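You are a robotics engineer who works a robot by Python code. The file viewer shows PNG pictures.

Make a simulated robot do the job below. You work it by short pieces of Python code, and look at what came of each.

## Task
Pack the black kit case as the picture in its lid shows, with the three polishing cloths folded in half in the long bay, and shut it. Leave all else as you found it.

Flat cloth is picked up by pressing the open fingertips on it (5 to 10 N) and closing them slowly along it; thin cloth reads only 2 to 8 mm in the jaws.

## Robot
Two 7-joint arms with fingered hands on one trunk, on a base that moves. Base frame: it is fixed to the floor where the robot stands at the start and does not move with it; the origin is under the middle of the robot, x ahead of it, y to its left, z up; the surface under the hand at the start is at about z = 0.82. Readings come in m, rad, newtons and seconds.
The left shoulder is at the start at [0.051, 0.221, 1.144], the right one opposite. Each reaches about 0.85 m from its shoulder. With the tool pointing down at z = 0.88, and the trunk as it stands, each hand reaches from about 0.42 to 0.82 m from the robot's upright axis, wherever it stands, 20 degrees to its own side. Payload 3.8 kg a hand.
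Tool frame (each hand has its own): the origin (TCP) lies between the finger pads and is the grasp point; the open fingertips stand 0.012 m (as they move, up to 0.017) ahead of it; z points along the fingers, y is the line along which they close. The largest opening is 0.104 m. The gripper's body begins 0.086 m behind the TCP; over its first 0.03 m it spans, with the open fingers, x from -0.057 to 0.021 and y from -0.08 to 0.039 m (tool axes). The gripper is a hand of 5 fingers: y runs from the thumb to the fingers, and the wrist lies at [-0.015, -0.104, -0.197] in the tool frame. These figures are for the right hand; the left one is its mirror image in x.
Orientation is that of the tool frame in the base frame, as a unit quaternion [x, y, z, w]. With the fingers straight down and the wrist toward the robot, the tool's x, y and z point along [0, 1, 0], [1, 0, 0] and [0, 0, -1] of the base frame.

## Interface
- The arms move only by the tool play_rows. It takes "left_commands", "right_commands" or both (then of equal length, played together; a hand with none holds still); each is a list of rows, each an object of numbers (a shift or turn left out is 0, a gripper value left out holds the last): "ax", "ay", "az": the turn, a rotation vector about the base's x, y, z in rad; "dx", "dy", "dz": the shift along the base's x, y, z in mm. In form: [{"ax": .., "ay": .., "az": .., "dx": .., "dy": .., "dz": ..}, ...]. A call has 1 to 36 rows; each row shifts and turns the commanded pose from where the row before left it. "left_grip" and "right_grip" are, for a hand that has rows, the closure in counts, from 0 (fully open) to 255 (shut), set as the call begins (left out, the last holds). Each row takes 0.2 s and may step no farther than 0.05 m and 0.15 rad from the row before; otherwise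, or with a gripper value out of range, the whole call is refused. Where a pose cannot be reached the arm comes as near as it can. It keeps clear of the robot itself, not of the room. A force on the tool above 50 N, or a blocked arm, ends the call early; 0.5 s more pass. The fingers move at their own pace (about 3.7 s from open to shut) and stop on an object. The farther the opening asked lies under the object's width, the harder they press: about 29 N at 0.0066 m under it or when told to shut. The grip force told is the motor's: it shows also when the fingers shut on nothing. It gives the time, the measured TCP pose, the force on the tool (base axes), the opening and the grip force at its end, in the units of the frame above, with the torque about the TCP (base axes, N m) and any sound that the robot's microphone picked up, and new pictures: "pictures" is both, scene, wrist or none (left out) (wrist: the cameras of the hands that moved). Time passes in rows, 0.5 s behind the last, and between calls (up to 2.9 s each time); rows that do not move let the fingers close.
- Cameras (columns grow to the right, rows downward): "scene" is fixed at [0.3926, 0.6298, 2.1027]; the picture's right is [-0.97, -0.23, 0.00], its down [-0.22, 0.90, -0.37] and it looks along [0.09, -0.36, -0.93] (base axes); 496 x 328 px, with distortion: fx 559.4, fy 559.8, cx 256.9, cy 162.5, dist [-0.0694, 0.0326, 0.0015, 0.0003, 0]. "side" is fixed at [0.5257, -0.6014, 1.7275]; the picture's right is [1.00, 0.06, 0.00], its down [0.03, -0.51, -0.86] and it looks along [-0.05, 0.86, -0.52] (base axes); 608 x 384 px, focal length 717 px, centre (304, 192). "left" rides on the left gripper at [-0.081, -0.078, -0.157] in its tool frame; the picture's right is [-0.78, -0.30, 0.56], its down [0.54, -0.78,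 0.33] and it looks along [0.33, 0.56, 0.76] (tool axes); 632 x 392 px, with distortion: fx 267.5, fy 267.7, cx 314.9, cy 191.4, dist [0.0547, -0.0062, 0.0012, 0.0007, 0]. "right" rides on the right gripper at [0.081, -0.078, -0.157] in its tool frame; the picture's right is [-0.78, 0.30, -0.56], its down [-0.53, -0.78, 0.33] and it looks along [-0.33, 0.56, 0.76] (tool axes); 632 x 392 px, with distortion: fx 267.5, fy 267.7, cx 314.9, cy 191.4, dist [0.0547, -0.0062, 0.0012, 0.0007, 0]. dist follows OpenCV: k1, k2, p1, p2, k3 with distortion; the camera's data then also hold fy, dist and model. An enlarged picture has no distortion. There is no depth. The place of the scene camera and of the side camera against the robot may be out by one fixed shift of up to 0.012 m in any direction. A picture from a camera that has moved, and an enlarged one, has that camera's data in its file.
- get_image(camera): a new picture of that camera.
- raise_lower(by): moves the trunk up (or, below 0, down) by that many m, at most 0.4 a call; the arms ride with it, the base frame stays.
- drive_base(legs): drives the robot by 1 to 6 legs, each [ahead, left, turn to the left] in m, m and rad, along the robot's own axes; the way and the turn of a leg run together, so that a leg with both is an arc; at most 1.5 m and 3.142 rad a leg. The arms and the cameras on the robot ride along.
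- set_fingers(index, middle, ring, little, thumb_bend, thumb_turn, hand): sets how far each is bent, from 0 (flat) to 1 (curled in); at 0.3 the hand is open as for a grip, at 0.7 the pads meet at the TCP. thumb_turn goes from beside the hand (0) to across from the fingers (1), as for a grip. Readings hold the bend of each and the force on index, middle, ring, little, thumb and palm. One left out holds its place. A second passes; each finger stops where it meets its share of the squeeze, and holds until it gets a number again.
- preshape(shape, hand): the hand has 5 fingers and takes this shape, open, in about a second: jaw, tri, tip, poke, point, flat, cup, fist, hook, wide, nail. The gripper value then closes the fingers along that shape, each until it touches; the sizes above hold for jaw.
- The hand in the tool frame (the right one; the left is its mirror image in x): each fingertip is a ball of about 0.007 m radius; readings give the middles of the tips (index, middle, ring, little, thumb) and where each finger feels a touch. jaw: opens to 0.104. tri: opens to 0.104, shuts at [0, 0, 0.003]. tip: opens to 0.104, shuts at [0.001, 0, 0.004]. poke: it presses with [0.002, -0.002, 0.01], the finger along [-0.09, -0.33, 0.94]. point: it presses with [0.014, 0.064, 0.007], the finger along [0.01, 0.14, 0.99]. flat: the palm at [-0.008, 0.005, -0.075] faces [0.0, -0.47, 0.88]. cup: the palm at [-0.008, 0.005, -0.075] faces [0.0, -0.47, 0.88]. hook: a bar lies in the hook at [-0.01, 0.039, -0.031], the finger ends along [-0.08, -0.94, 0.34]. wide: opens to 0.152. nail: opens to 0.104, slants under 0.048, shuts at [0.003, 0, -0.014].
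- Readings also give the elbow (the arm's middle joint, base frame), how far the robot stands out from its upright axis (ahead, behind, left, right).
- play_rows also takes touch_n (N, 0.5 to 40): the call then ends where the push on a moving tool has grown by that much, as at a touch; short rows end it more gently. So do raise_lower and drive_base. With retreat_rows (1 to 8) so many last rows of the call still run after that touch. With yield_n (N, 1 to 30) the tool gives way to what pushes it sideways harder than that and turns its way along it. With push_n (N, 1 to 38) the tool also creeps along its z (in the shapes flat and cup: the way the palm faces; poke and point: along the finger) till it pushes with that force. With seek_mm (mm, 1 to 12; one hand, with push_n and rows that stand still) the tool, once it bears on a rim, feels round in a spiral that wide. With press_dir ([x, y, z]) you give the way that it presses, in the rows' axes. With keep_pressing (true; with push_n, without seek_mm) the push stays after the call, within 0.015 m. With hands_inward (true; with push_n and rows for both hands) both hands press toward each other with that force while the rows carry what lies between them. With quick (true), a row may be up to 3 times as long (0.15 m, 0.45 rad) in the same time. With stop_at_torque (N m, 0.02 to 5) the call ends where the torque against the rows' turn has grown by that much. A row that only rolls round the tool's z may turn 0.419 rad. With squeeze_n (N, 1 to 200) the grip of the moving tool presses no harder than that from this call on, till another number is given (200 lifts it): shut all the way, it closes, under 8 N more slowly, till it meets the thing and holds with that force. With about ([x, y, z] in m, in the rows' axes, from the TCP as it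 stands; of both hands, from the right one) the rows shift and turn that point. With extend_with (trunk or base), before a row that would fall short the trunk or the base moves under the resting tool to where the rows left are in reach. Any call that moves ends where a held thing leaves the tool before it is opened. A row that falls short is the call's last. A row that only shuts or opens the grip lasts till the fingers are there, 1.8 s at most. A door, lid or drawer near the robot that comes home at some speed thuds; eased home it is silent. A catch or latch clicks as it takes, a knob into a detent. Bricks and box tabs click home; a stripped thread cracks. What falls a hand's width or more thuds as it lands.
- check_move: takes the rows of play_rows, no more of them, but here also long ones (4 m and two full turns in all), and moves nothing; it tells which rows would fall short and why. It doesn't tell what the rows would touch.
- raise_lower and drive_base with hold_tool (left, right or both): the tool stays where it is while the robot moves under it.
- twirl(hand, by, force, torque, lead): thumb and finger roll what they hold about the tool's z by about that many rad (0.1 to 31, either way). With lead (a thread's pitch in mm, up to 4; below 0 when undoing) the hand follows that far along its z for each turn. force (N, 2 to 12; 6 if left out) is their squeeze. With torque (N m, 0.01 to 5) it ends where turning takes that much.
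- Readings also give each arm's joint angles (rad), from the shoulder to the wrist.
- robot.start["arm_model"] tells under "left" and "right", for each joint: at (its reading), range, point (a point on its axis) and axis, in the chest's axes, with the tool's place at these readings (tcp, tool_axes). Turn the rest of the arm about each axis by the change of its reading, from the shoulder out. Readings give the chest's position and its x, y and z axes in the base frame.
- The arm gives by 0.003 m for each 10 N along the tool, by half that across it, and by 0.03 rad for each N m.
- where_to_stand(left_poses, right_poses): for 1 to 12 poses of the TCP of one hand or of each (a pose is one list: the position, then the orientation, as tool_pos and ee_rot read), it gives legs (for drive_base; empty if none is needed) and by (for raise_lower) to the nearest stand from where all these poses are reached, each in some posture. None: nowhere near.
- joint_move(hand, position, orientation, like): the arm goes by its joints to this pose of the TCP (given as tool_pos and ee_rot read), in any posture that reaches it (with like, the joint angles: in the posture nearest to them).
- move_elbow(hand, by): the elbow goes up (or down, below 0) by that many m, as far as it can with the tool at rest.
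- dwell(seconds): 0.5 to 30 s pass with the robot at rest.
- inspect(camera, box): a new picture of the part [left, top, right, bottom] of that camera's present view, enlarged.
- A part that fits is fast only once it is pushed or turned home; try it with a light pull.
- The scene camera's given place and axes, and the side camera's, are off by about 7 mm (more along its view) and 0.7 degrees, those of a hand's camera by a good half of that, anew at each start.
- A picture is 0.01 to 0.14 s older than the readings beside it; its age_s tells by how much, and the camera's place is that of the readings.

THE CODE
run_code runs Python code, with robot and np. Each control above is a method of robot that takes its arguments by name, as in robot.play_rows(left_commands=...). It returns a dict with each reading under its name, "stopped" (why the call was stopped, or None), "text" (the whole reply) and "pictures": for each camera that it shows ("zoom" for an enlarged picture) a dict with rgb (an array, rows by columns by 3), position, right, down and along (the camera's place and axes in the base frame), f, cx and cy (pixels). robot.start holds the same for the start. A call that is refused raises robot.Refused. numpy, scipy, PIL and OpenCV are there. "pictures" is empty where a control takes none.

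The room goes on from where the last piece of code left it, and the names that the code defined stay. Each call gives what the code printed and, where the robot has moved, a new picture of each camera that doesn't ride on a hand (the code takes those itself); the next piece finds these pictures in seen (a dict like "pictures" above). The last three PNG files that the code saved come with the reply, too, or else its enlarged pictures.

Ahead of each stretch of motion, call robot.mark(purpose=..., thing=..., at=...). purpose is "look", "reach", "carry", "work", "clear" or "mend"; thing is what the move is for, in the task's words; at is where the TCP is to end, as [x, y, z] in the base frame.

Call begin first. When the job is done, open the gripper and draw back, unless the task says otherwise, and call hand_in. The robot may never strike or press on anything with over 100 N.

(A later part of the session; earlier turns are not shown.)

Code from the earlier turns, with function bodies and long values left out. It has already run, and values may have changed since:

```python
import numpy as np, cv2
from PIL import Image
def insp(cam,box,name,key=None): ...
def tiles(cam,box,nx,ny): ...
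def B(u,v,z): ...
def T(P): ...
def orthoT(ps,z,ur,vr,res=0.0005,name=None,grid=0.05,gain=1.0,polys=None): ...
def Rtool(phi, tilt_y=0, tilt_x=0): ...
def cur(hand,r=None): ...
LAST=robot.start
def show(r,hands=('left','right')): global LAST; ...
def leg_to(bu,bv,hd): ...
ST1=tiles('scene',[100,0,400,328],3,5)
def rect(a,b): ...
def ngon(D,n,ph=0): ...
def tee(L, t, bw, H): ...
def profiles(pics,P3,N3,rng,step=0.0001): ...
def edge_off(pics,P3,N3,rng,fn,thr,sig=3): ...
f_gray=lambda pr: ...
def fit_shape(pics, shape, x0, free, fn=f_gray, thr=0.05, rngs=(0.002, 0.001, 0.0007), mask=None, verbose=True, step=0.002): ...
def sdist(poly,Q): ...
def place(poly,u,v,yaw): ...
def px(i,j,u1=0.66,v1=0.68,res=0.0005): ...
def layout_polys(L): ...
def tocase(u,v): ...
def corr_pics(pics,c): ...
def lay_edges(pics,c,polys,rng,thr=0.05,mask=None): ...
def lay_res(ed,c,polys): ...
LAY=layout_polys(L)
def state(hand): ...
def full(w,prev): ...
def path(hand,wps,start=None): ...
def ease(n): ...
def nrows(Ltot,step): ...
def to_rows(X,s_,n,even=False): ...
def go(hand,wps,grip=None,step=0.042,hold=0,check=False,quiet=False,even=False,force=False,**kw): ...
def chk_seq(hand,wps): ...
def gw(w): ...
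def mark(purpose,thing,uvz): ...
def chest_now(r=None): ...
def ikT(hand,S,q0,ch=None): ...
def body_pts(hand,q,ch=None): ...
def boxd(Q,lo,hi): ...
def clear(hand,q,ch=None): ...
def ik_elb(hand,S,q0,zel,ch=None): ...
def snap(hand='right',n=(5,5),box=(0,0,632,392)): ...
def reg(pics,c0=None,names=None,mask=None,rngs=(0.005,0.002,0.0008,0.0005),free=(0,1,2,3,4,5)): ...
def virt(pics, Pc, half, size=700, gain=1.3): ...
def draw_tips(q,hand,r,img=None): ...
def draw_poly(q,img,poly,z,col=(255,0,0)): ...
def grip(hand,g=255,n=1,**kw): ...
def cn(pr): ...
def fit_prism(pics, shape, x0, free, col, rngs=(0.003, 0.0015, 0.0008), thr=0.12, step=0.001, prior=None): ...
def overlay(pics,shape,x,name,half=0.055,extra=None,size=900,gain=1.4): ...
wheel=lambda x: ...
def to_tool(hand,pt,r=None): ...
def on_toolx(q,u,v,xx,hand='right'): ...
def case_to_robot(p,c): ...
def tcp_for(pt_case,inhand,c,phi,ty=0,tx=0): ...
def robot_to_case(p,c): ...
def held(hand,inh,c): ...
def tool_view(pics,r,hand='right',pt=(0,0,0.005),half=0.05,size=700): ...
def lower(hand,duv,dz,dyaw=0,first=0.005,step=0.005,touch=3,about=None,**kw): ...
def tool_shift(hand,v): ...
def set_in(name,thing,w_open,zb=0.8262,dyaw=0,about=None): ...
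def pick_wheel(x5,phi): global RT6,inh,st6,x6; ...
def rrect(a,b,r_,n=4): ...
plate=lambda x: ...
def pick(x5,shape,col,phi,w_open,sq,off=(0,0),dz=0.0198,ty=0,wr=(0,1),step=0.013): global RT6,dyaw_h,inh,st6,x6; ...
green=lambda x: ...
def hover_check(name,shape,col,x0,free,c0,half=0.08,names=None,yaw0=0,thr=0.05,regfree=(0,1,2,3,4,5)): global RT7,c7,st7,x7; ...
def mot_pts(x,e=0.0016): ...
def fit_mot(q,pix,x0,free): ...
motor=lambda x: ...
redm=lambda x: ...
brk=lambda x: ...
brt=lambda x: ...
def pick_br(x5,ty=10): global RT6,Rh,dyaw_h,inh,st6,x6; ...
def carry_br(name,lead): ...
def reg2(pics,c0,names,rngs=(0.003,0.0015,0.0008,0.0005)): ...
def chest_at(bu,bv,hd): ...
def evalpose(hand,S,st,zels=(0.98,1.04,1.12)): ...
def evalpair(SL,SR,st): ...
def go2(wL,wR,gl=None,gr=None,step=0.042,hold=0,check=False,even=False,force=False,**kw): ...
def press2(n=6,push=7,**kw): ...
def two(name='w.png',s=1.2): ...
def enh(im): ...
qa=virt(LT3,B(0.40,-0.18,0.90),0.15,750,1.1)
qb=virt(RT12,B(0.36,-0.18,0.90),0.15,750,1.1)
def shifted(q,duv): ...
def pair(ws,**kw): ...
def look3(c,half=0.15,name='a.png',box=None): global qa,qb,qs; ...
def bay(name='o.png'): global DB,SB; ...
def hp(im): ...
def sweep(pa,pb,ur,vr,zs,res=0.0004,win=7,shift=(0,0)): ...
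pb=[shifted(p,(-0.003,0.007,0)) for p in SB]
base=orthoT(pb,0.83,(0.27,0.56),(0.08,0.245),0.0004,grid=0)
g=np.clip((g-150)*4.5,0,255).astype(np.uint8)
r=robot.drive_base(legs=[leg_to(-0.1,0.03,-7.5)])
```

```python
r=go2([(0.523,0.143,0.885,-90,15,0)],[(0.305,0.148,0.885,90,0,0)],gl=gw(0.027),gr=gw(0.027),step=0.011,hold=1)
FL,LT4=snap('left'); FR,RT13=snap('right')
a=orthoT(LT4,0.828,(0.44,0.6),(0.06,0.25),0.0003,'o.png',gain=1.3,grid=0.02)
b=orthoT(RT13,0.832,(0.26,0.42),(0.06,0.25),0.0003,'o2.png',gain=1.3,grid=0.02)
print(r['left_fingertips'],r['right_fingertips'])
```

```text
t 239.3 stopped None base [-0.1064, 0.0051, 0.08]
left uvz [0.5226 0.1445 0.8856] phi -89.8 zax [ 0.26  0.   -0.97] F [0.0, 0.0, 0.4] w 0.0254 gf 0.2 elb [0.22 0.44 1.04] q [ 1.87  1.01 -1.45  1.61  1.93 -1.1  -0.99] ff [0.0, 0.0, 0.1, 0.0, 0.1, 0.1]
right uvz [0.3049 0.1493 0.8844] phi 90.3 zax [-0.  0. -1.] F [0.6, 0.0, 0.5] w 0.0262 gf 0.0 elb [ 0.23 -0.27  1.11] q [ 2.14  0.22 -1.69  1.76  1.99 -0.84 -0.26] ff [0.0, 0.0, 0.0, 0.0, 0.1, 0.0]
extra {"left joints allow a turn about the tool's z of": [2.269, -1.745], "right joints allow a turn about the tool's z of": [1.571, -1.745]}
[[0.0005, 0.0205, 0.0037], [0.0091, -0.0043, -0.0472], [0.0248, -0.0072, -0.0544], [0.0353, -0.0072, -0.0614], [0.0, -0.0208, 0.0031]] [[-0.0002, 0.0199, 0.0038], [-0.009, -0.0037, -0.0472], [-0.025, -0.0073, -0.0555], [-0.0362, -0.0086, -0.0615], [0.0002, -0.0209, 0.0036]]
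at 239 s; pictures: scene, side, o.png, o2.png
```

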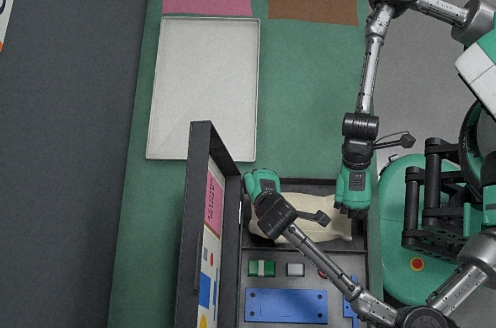

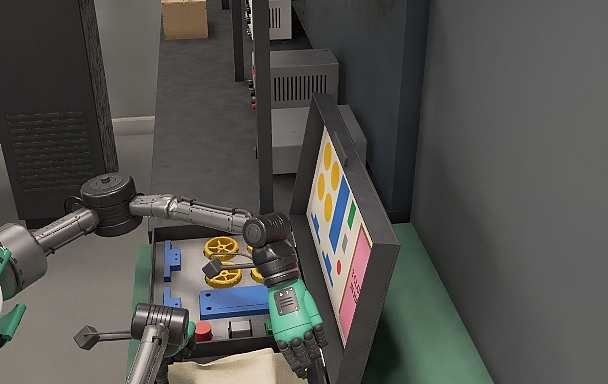

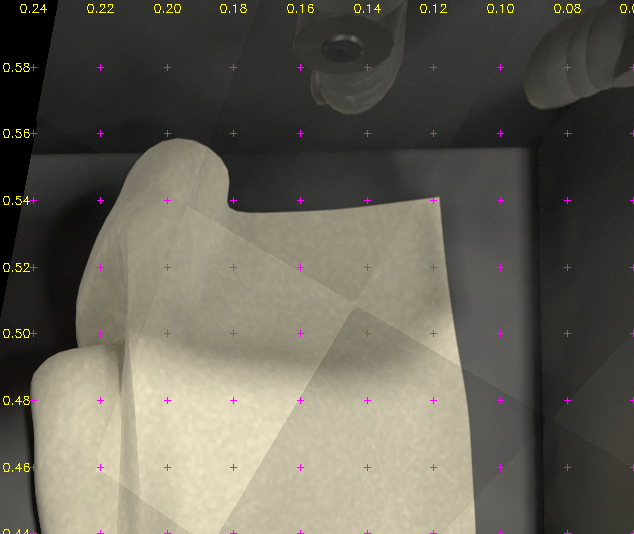

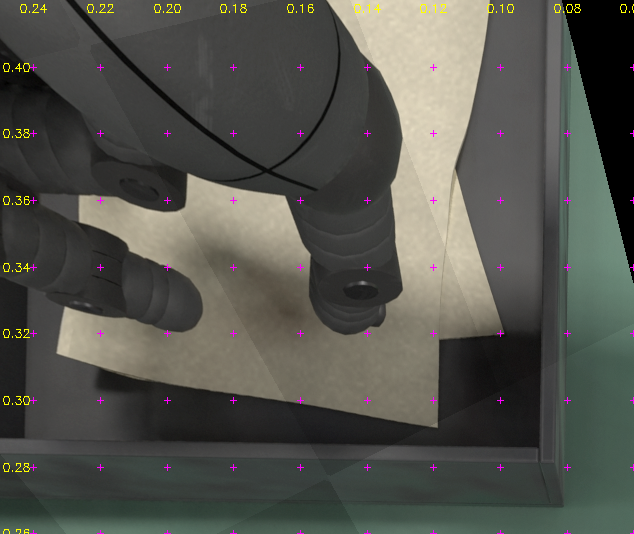

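```python
r=go2([(0.524,0.145,0.842,-90,15,0)],[(0.306,0.145,0.842,90,0,0)],step=0.014,touch_n=6)
r=press2(6,6)
r=press2(3,6,left_grip=255,right_grip=255,squeeze_n=200)
print(r['left_fingertips'],r['right_fingertips'])
_=two('w.png')
```

```text
t 241.5 stopped None base [-0.1064, 0.0051, 0.08]
left uvz [0.5238 0.1451 0.8419] phi -90.4 zax [ 0.26 -0.01 -0.97] F [0.2, 0.1, 0.4] w 0.0254 gf 0.1 elb [0.22 0.44 1.02] q [ 1.8   1.02 -1.48  1.61  1.93 -1.02 -1.04] ff [0.1, 0.0, 0.0, 0.0, 0.1, 0.0]
right uvz [0.3064 0.1445 0.8419] phi 90.0 zax [ 0.01 -0.   -1.  ] F [0.1, 0.0, 0.4] w 0.0262 gf 0.0 elb [ 0.24 -0.27  1.09] q [ 2.08  0.22 -1.75  1.79  1.9  -0.77 -0.24] ff [0.0, 0.0, 0.0, 0.0, 0.1, 0.1]
extra {"left joints allow a turn about the tool's z of": [2.269, -1.745], "right joints allow a turn about the tool's z of": [2.094, -1.745]}
t 243.2 stopped None base [-0.1064, 0.0052, 0.08]
left uvz [0.5264 0.1449 0.8331] phi -90.2 zax [ 0.26 -0.   -0.96] F [-1.3, 1.0, 6.6] w 0.026 gf 0.0 elb [0.22 0.44 1.02] q [ 1.78  1.   -1.48  1.6   1.92 -1.01 -1.06] ff [0.7, 0.0, 0.0, 0.0, 4.4, 0.1]
right uvz [0.3065 0.1459 0.837 ] phi 90.0 zax [ 0.01  0.   -1.  ] F [1.4, -0.8, 6.2] w 0.0266 gf 0.0 elb [ 0.24 -0.27  1.09] q [ 2.07  0.22 -1.76  1.78  1.88 -0.76 -0.24] ff [2.8, 0.0, 0.1, 0.1, 0.1, 0.1]
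extra {'left_mean force': [-0.36, 0.43, 2.65], 'left_touch': [[-0.0029, 0.0225, 0.0124], None, None, None, [-0.0031, -0.0248, 0.0129]], 'right_mean force': [0.95, -0.23, 3.77], 'right_touch': [[0.0029, 0.0226, 0.0123], None, None, None, None], "left joints allow a turn about the tool's z of": [2.269, -1.745], "right joints allow a turn about the tool's z of": [2.618, -1.745]}
t 249.1 stopped None base [-0.1064, 0.0052, 0.08]
left uvz [0.5278 0.1444 0.8276] phi -90.2 zax [ 0.26 -0.   -0.97] F [0.6, -0.5, 1.8] w 0.0 gf 29.2 elb [0.22 0.44 1.02] q [ 1.77  1.   -1.48  1.58  1.92 -1.01 -1.06] ff [2.6, 0.1, 0.0, 0.0, 0.1, 0.0]
right uvz [0.306  0.145  0.8289] phi 90.0 zax [ 0.01 -0.   -1.  ] F [0.3, 0.0, 0.2] w 0.0 gf 29.1 elb [ 0.24 -0.27  1.08] q [ 2.06  0.22 -1.77  1.78  1.87 -0.75 -0.24] ff [0.0, 0.0, 0.1, 0.0, 0.1, 0.0]
extra {'left_mean force': [-0.01, 0.35, 2.79], 'left_touch': [[-0.0039, -0.0079, -0.0076], None, None, None, None], 'right_mean force': [0.21, 0.25, 0.3], "left joints allow a turn about the tool's z of": [2.269, -1.92], "right joints allow a turn about the tool's z of": [2.618, -1.745]}
[[-0.0051, -0.013, -0.0025], [0.0082, -0.0009, -0.051], [0.0255, -0.0059, -0.0609], [0.0359, -0.0075, -0.0673], [0.0078, 0.0069, -0.0023]] [[0.0058, -0.0205, -0.0073], [-0.0093, 0.0034, -0.0521], [-0.0259, -0.0039, -0.0659], [-0.0367, -0.006, -0.0705], [-0.004, 0.0145, -0.0064]]
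at 249 s; pictures: scene, side, w.png
```

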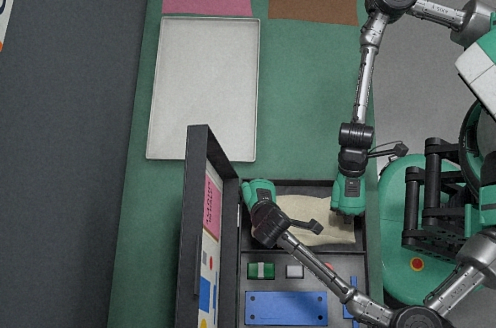

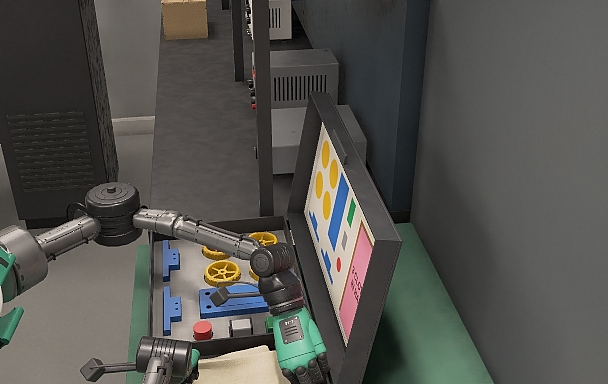

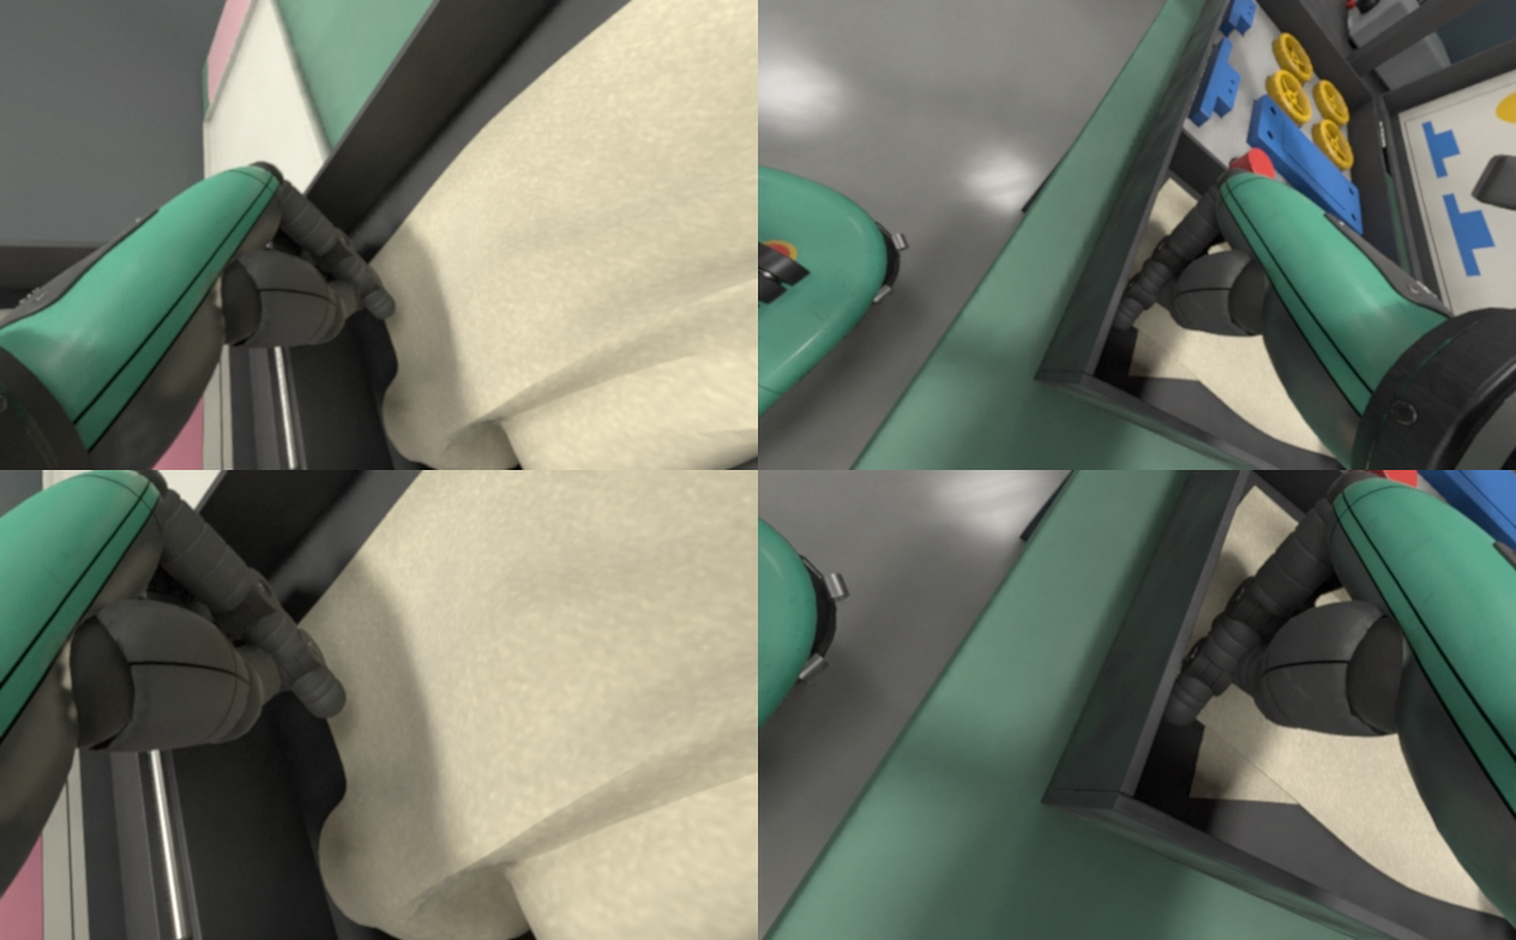

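```python
ST2=tiles('scene',[170,100,390,328],3,4); pb=[shifted(p,(-0.003,0.007,0)) for p in ST2]
_=orthoT(pb,0.83,(0.22,0.70),(0.0,0.46),0.0005,'o.png',gain=1.3)
_=orthoT([shifted(p,(-0.003,0.007,0)) for p in ST1],0.83,(0.22,0.70),(0.0,0.46),0.0005,'o2.png',gain=1.3)
p=insp('side',[270,270,390,384],'a.png')
```

```text
a.png (384, 608, 3) 2413.7 216.4 -262.7
at 254 s; pictures: o.png, o2.png, a.png
```

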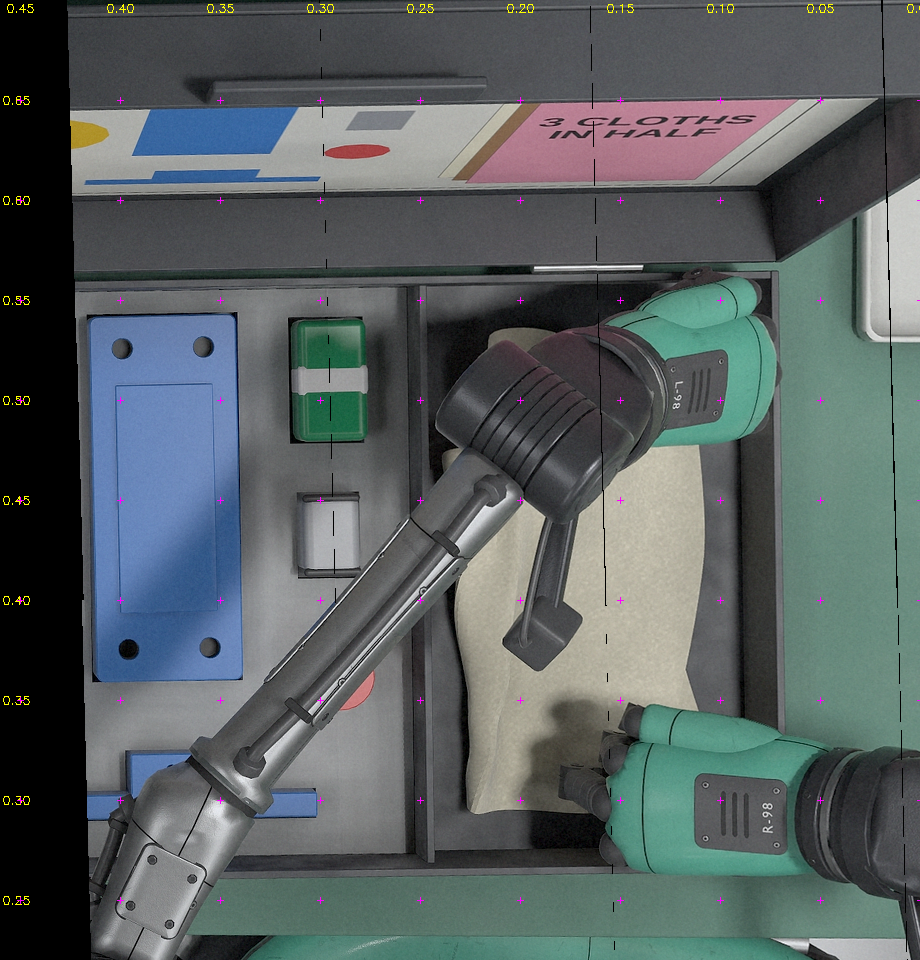

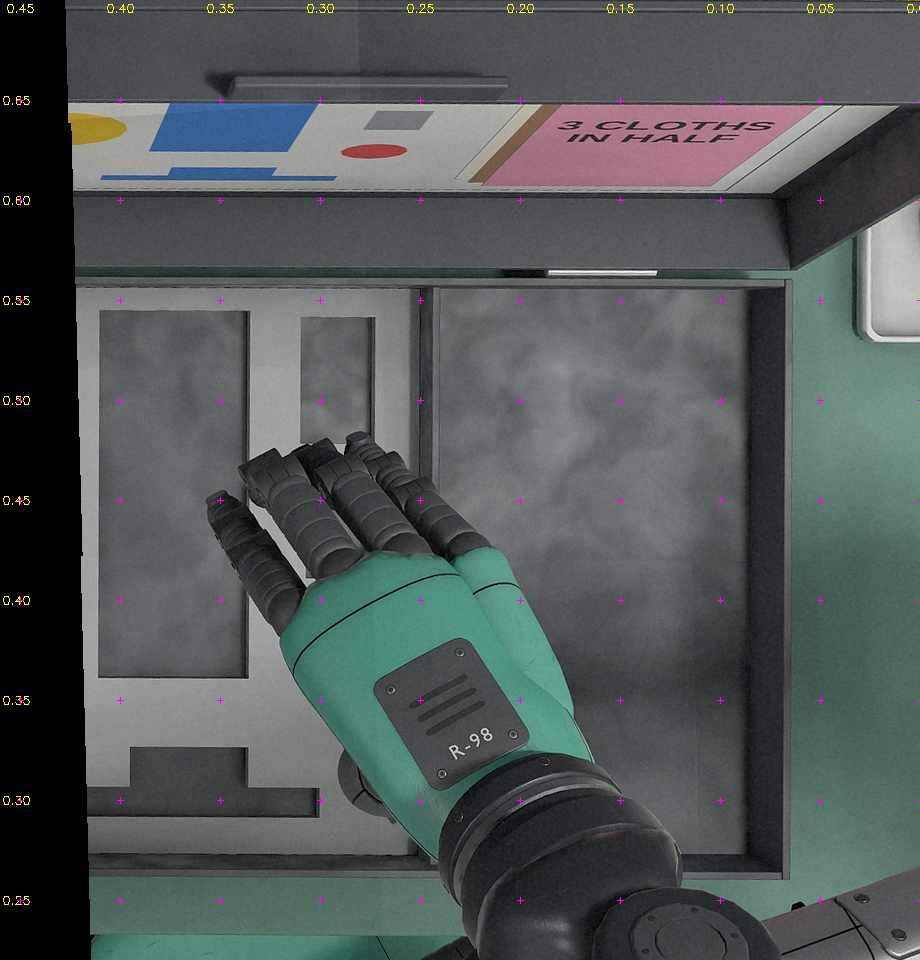

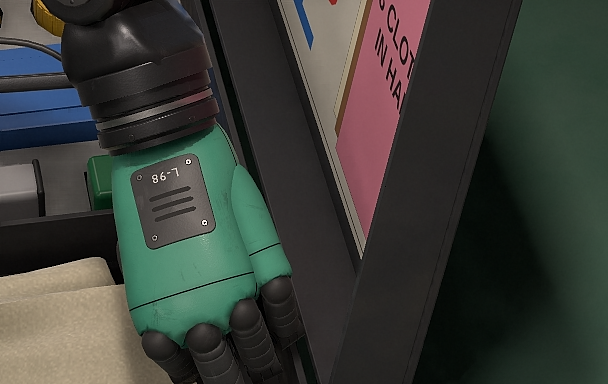

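```python
r=go2([(0.524,0.1445,0.84,-90,15,0),(0.519,0.147,0.86,-90,15,0)],[(0.306,0.146,0.841,90,0,0),(0.308,0.148,0.86,90,0,0)],gl=gw(0.03),gr=gw(0.03),step=0.006,hold=2)
print(r['left_fingertips'],r['right_fingertips'])
_=two('w0.png')
r=go2([(0.508,0.152,0.905,-90,15,0)],[(0.312,0.152,0.905,90,0,0)],step=0.02)
FL,LT4=snap('left'); FR,RT13=snap('right')
a=orthoT(LT4,0.828,(0.40,0.6),(0.06,0.27),0.00035,None,gain=1.3,grid=0.02); Image.fromarray(a).save('x.png')
a=orthoT(LT4,0.828,(0.40,0.6),(0.06,0.27),0.00035,'o.png',gain=1.3,grid=0.02)
b=orthoT(RT13,0.832,(0.26,0.46),(0.06,0.27),0.00035,'o2.png',gain=1.3,grid=0.02)
```

```text
t 257.9 stopped None base [-0.1064, 0.0052, 0.08]
left uvz [0.5191 0.1468 0.8587] phi -90.2 zax [ 0.26 -0.01 -0.97] F [0.1, 0.4, 0.2] w 0.0296 gf 0.0 elb [0.22 0.45 1.03] q [ 1.81  1.03 -1.45  1.63  1.92 -1.06 -1.02] ff [0.0, 0.1, 0.1, 0.0, 0.0, 0.0]
right uvz [0.3081 0.1477 0.8603] phi 89.5 zax [-0. -0. -1.] F [0.5, -0.3, -0.3] w 0.0306 gf 0.0 elb [ 0.24 -0.27  1.09] q [ 2.09  0.22 -1.7   1.77  1.92 -0.82 -0.23] ff [0.0, 0.0, 0.1, 0.1, 0.0, 0.0]
extra {'left_mean force': [0.07, 0.31, 0.29], 'right_mean force': [0.5, -0.28, -0.1], "left joints allow a turn about the tool's z of": [2.269, -1.571], "right joints allow a turn about the tool's z of": [1.92, -1.745]}
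[[0.0003, 0.0223, 0.0033], [0.0084, -0.0036, -0.0481], [0.0249, -0.0068, -0.0556], [0.0367, -0.0083, -0.0618], [0.0002, -0.0236, 0.0023]] [[-0.0003, 0.0217, 0.0038], [-0.009, -0.0036, -0.0471], [-0.0245, -0.0069, -0.0569], [-0.0359, -0.0076, -0.0624], [0.0004, -0.0237, 0.0023]]
t 259.3 stopped None base [-0.1064, 0.0052, 0.08]
left uvz [0.5087 0.1528 0.9052] phi -89.7 zax [ 0.26  0.   -0.96] F [0.1, 0.0, 0.3] w 0.0296 gf 0.0 elb [0.21 0.45 1.04] q [ 1.88  1.05 -1.41  1.66  1.93 -1.14 -0.96] ff [0.0, 0.0, 0.0, 0.0, 0.0, 0.0]
right uvz [0.3118 0.1524 0.9053] phi 90.0 zax [-0. -0. -1.] F [0.5, -0.2, 0.1] w 0.0306 gf 0.1 elb [ 0.23 -0.27  1.11] q [ 2.14  0.2  -1.64  1.71  2.   -0.9  -0.26] ff [0.0, 0.1, 0.0, 0.1, 0.0, 0.1]
extra {"left joints allow a turn about the tool's z of": [2.269, -1.571], "right joints allow a turn about the tool's z of": [1.571, -1.571]}
at 259 s; pictures: scene, side, x.png, o.png, o2.png
```

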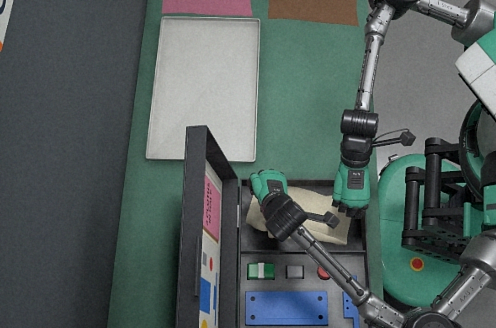

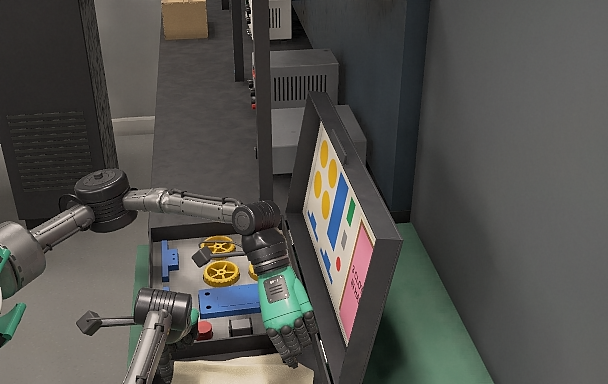

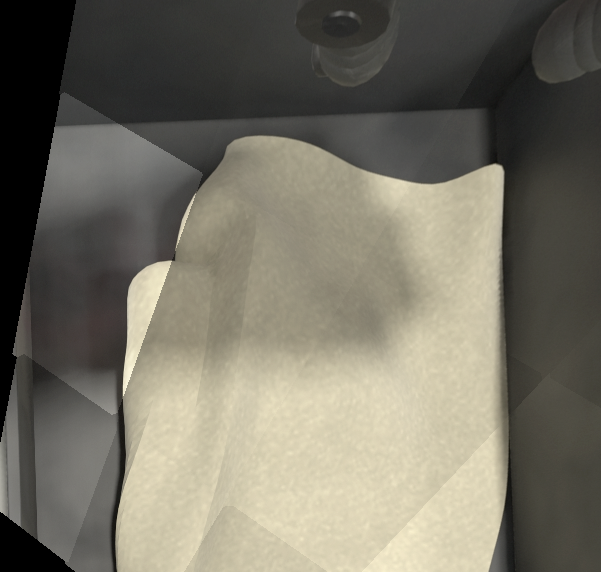

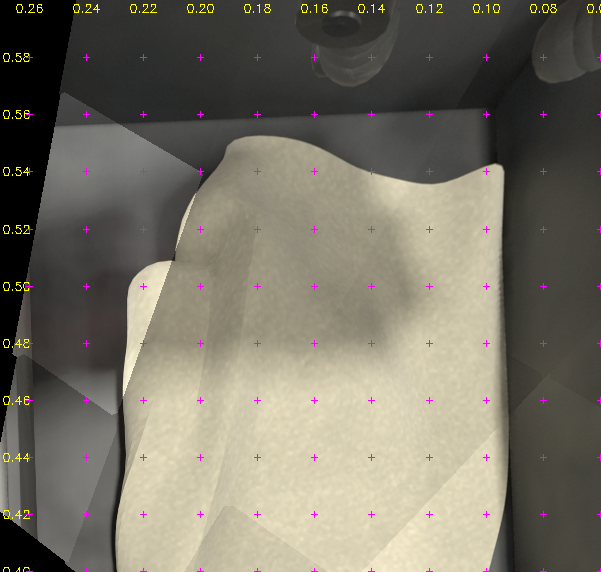

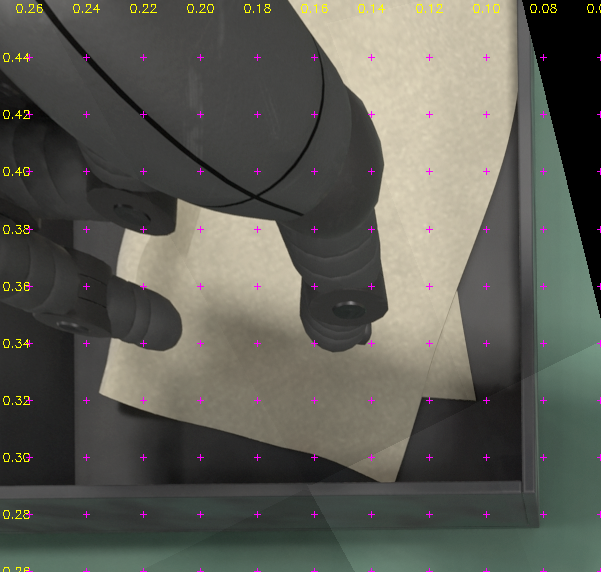

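```python
c9=reg(RT13,np.r_[np.radians([0.1,-0.4,-1.2]),0.0,-0.008,0.002],names=list(LAY),rngs=(0.006,0.004,0.002,0.001,0.0006),free=(2,3,4))
SB=tiles('scene',[230,160,380,270],2,2); pb=[shifted(p,(-0.003,0.007,0)) for p in SB]
qs=virt(pb,B(0.42,0.17,0.835),0.17,1000,1.3); Image.fromarray(qs['rgb']).save('b.png')
qa=virt(LT4,B(0.46,0.19,0.835),0.13,750,1.15); qb=virt(RT13,B(0.37,0.19,0.835),0.13,750,1.15); Image.fromarray(np.hstack([qa['rgb'],qb['rgb']])).save('a.png')
DB=tiles('side',[150,325,330,384],2,1); qd=virt(DB,B(0.42,0.21,0.845),0.17,1200,1.4); Image.fromarray(qd['rgb'][400:800]).save('c.png')
```

```text
reg n 274 med 0.09 inl 0.66 [ 0.1  -0.4  -0.55] [  0.6 -10.4   2. ]
at 259 s; pictures: b.png, a.png, c.png
```

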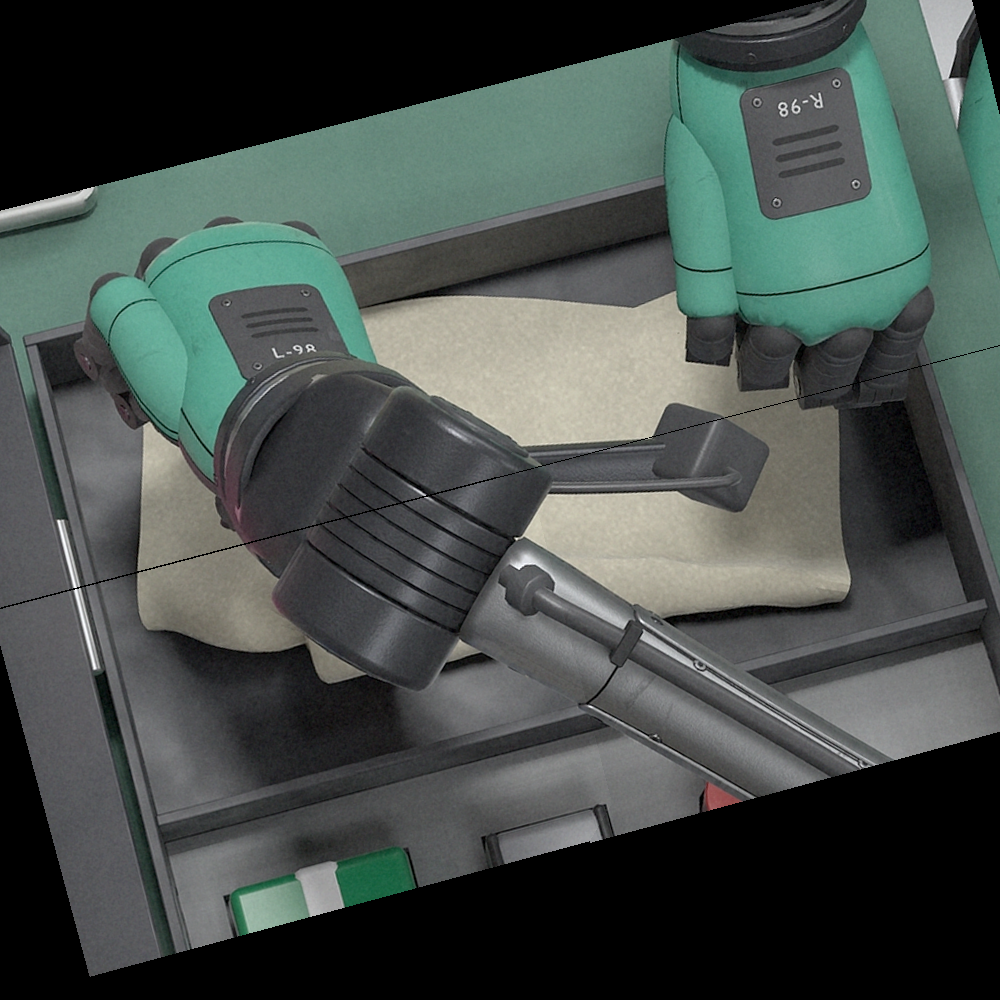

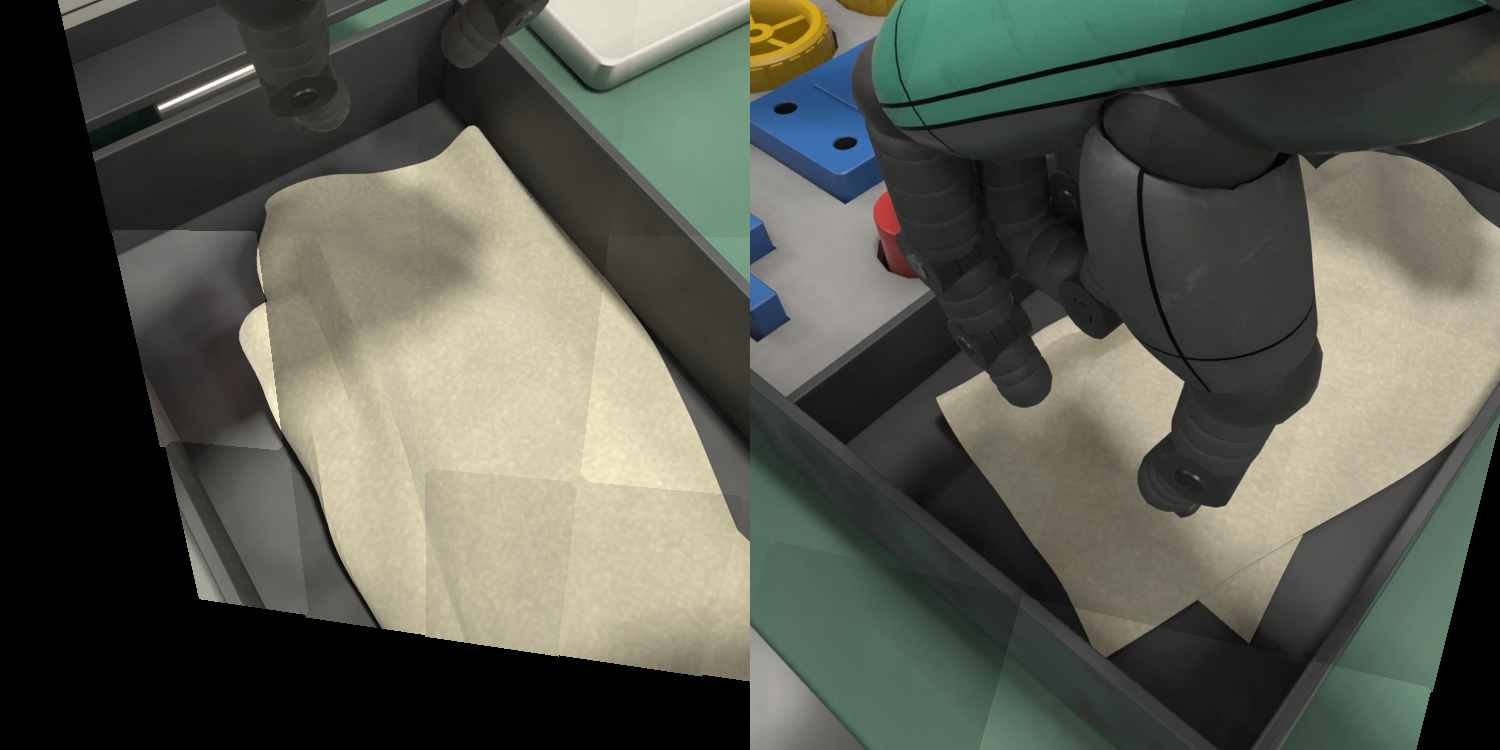

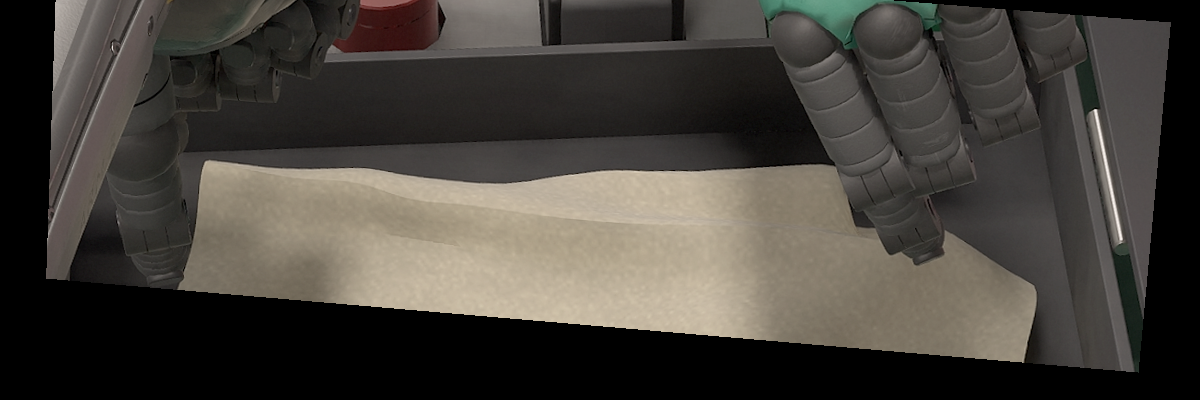

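```python
print(cur('left'),cur('right'))
bay('o.png')
two('w.png')
```

```text
(array([0.4658, 0.2552, 0.9052]), array([[ 0.94263072,  0.21322716,  0.25686865],
       [ 0.2047719 , -0.97699624,  0.05955516],
       [ 0.26365848, -0.00353904, -0.9646096 ]])) (array([0.2733, 0.2139, 0.9053]), array([[-0.97797124, -0.20873379, -0.00156835],
       [-0.20872579,  0.97796525, -0.00418558],
       [ 0.00240746, -0.00376603, -0.99999001]]))
at 259 s; pictures: o.png, w.png
```

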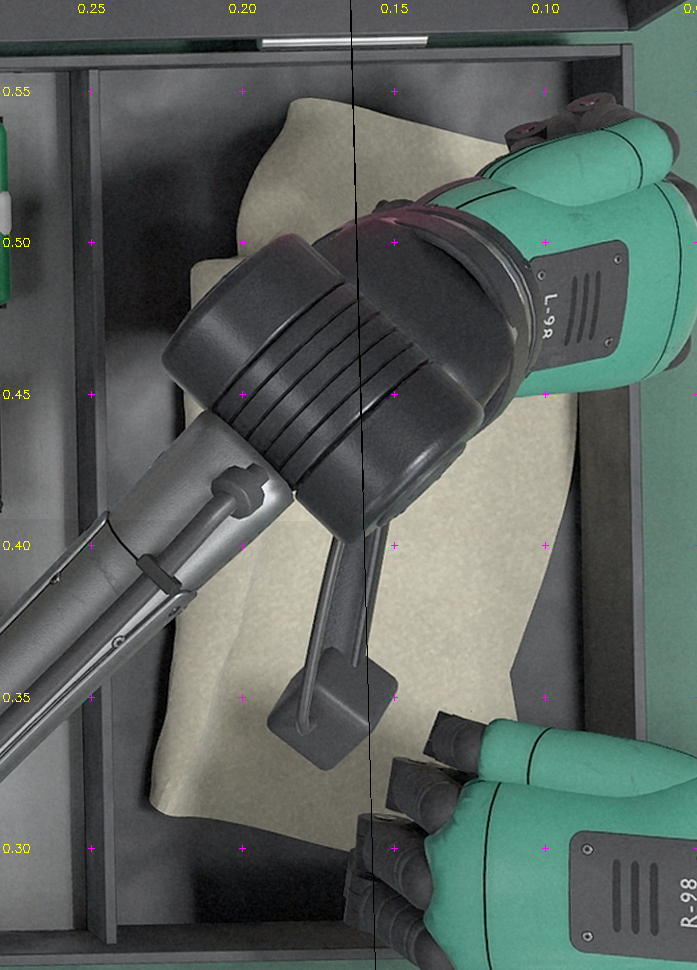

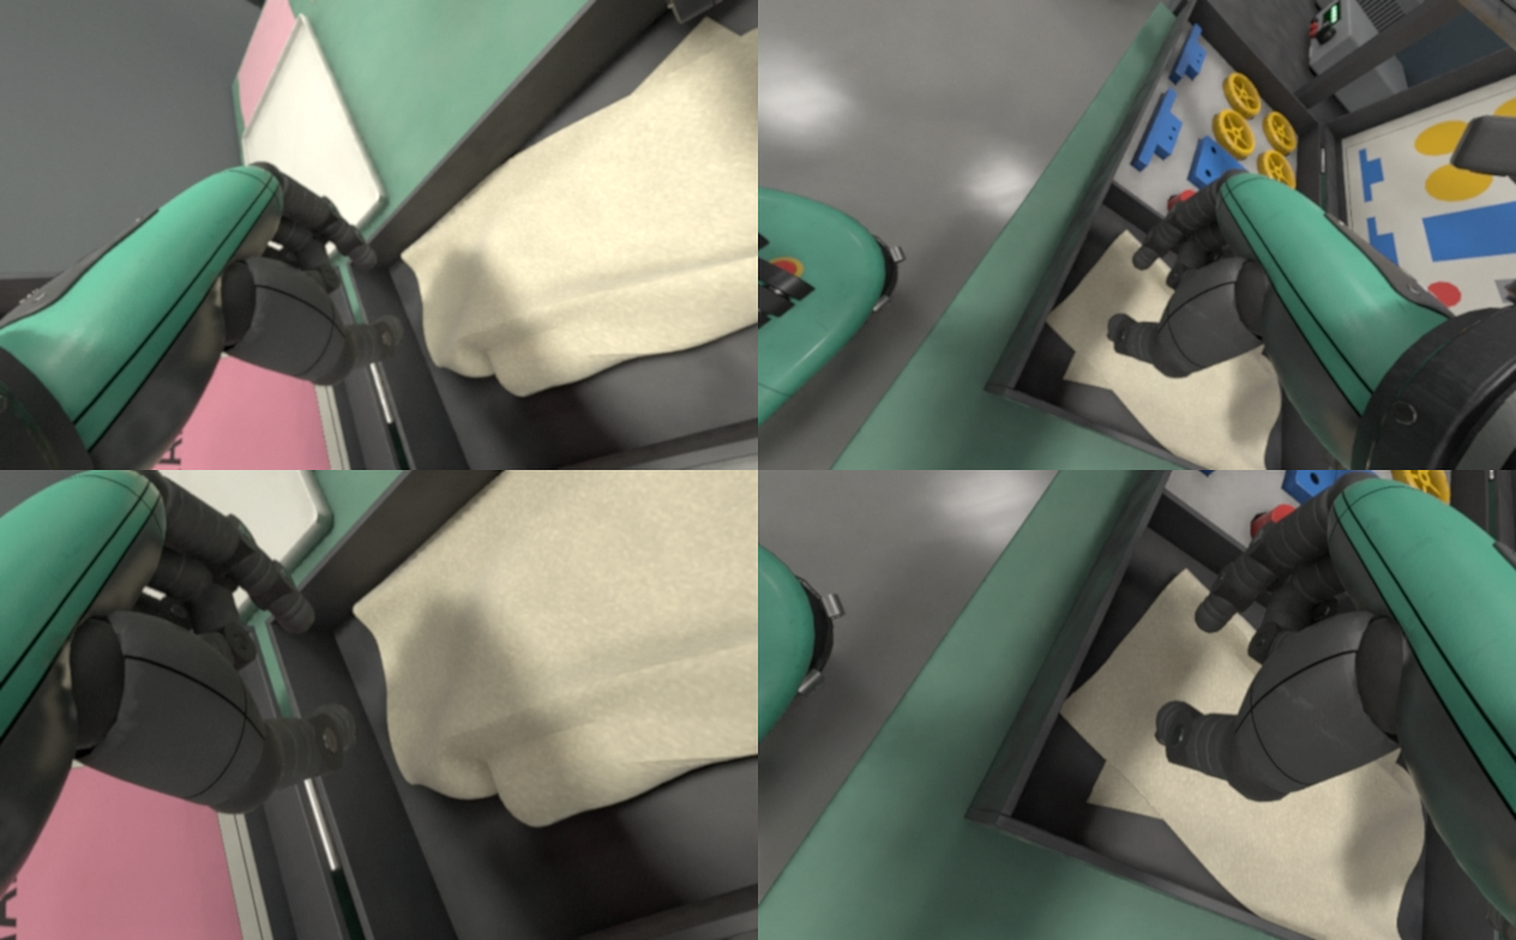

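```python
fl,tl=snap('left'); fr,tr=snap('right')
orthoT(tl,0.838,(0.26,0.60),(0.06,0.28),0.00035,'a.png',gain=1.1)
orthoT(tr,0.834,(0.26,0.60),(0.06,0.28),0.00035,'b.png',gain=1.1)
a=Image.open('a.png');b=Image.open('b.png')
Image.fromarray(np.hstack([np.array(a),np.array(b)])).save('c.png')
import os; os.remove('a.png'); os.remove('b.png')
print(LAST['left_fingertips'],LAST['right_fingertips'])
```

```text
[[0.0003, 0.0223, 0.0033], [0.0084, -0.0036, -0.0481], [0.0249, -0.0068, -0.0556], [0.0367, -0.0083, -0.0618], [0.0002, -0.0236, 0.0023]] [[-0.0003, 0.0217, 0.0038], [-0.009, -0.0036, -0.0471], [-0.0245, -0.0069, -0.0569], [-0.0359, -0.0076, -0.0624], [0.0004, -0.0237, 0.0023]]
at 259 s; pictures: c.png
```

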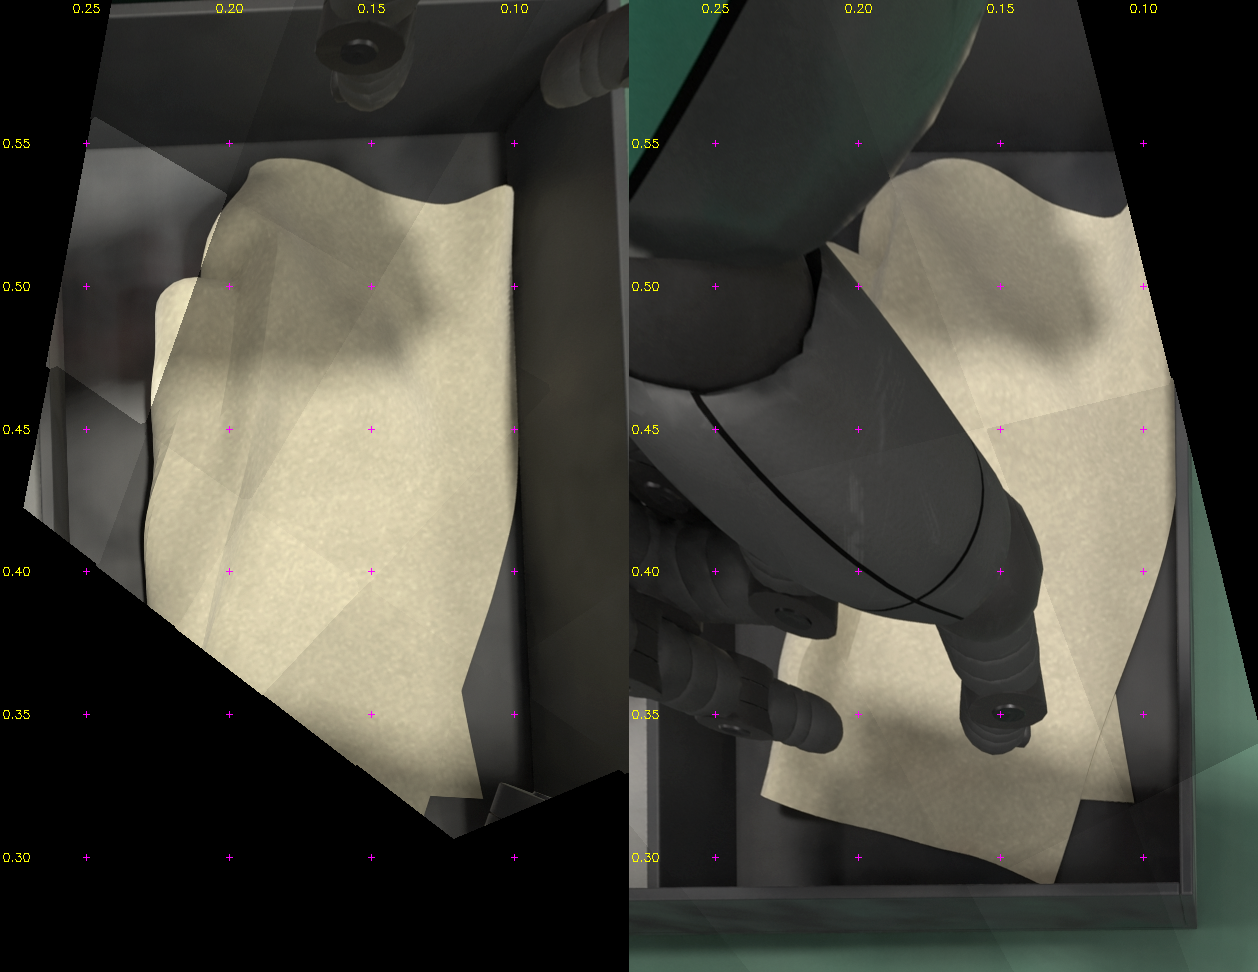

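```python
mark('mend','cream polishing cloth',(0.521,0.154,0.85))
r=robot.preshape(shape='tri',hand='left'); r=robot.preshape(shape='tri',hand='right'); show(r)
print(r['left_fingertips'],r['right_fingertips'])
r=go2([(0.521,0.155,0.90,-90,15,0),(0.521,0.155,0.868,-90,15,0)],[(0.317,0.183,0.90,84,0,0),(0.318,0.187,0.868,80,0,0)],gl=gw(0.036),gr=gw(0.036),step=0.007,hold=1)
print(r['left_fingertips'],r['right_fingertips'])
two('w.png')
```

```text
t 261.1 stopped None base [-0.1064, 0.0052, 0.08]
left uvz [0.5079 0.1525 0.905 ] phi -89.7 zax [ 0.26  0.   -0.96] F [0.0, 0.3, 0.5] w 0.0972 gf 0.0 elb [0.21 0.45 1.04] q [ 1.88  1.05 -1.41  1.67  1.93 -1.14 -0.95] ff [0.0, 0.1, 0.0, 0.0, 0.0, 0.0]
right uvz [0.3118 0.1523 0.905 ] phi 90.0 zax [-0. -0. -1.] F [0.5, 0.0, 0.1] w 0.1008 gf 0.1 elb [ 0.23 -0.27  1.11] q [ 2.14  0.2  -1.64  1.71  2.   -0.9  -0.26] ff [0.1, 0.0, 0.0, 0.0, 0.1, 0.0]
[[-0.0084, 0.057, 0.0038], [0.0092, 0.0586, 0.0038], [0.0249, -0.0068, -0.0556], [0.0367, -0.0083, -0.0618], [-0.0008, -0.0595, 0.0014]] [[0.0077, 0.0577, 0.0035], [-0.009, 0.053, 0.0038], [-0.0245, -0.0069, -0.0569], [-0.0359, -0.0076, -0.0624], [-0.0002, -0.0586, 0.0016]]
t 264.1 stopped None base [-0.1064, 0.0052, 0.08]
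left uvz [0.5211 0.1553 0.8679] phi -90.1 zax [ 0.26  0.   -0.97] F [0.1, -0.1, 0.4] w 0.0348 gf 0.1 elb [0.22 0.45 1.03] q [ 1.83  1.03 -1.46  1.61  1.94 -1.08 -1.03] ff [0.0, 0.0, 0.0, 0.0, 0.0, 0.0]
right uvz [0.3182 0.1873 0.8677] phi 80.3 zax [ 0.  0. -1.] F [0.8, 0.4, 0.5] w 0.0342 gf 0.0 elb [ 0.24 -0.23  1.12] q [ 2.17  0.09 -1.76  1.69  1.85 -0.74  0.02] ff [0.1, 0.1, 0.0, 0.0, 0.1, 0.0]
extra {"left joints allow a turn about the tool's z of": [2.269, -1.396], "right joints allow a turn about the tool's z of": [1.396, -1.396]}
[[-0.0094, 0.0242, 0.0048], [0.0097, 0.0245, 0.0043], [0.0249, -0.0068, -0.0556], [0.0369, -0.0082, -0.0624], [0.0005, -0.026, 0.003]] [[0.0074, 0.0255, 0.0038], [-0.0087, 0.0251, 0.0037], [-0.0253, -0.0074, -0.0549], [-0.0372, -0.0075, -0.0612], [0.0003, -0.0261, 0.003]]
at 264 s; pictures: scene, side, w.png
```

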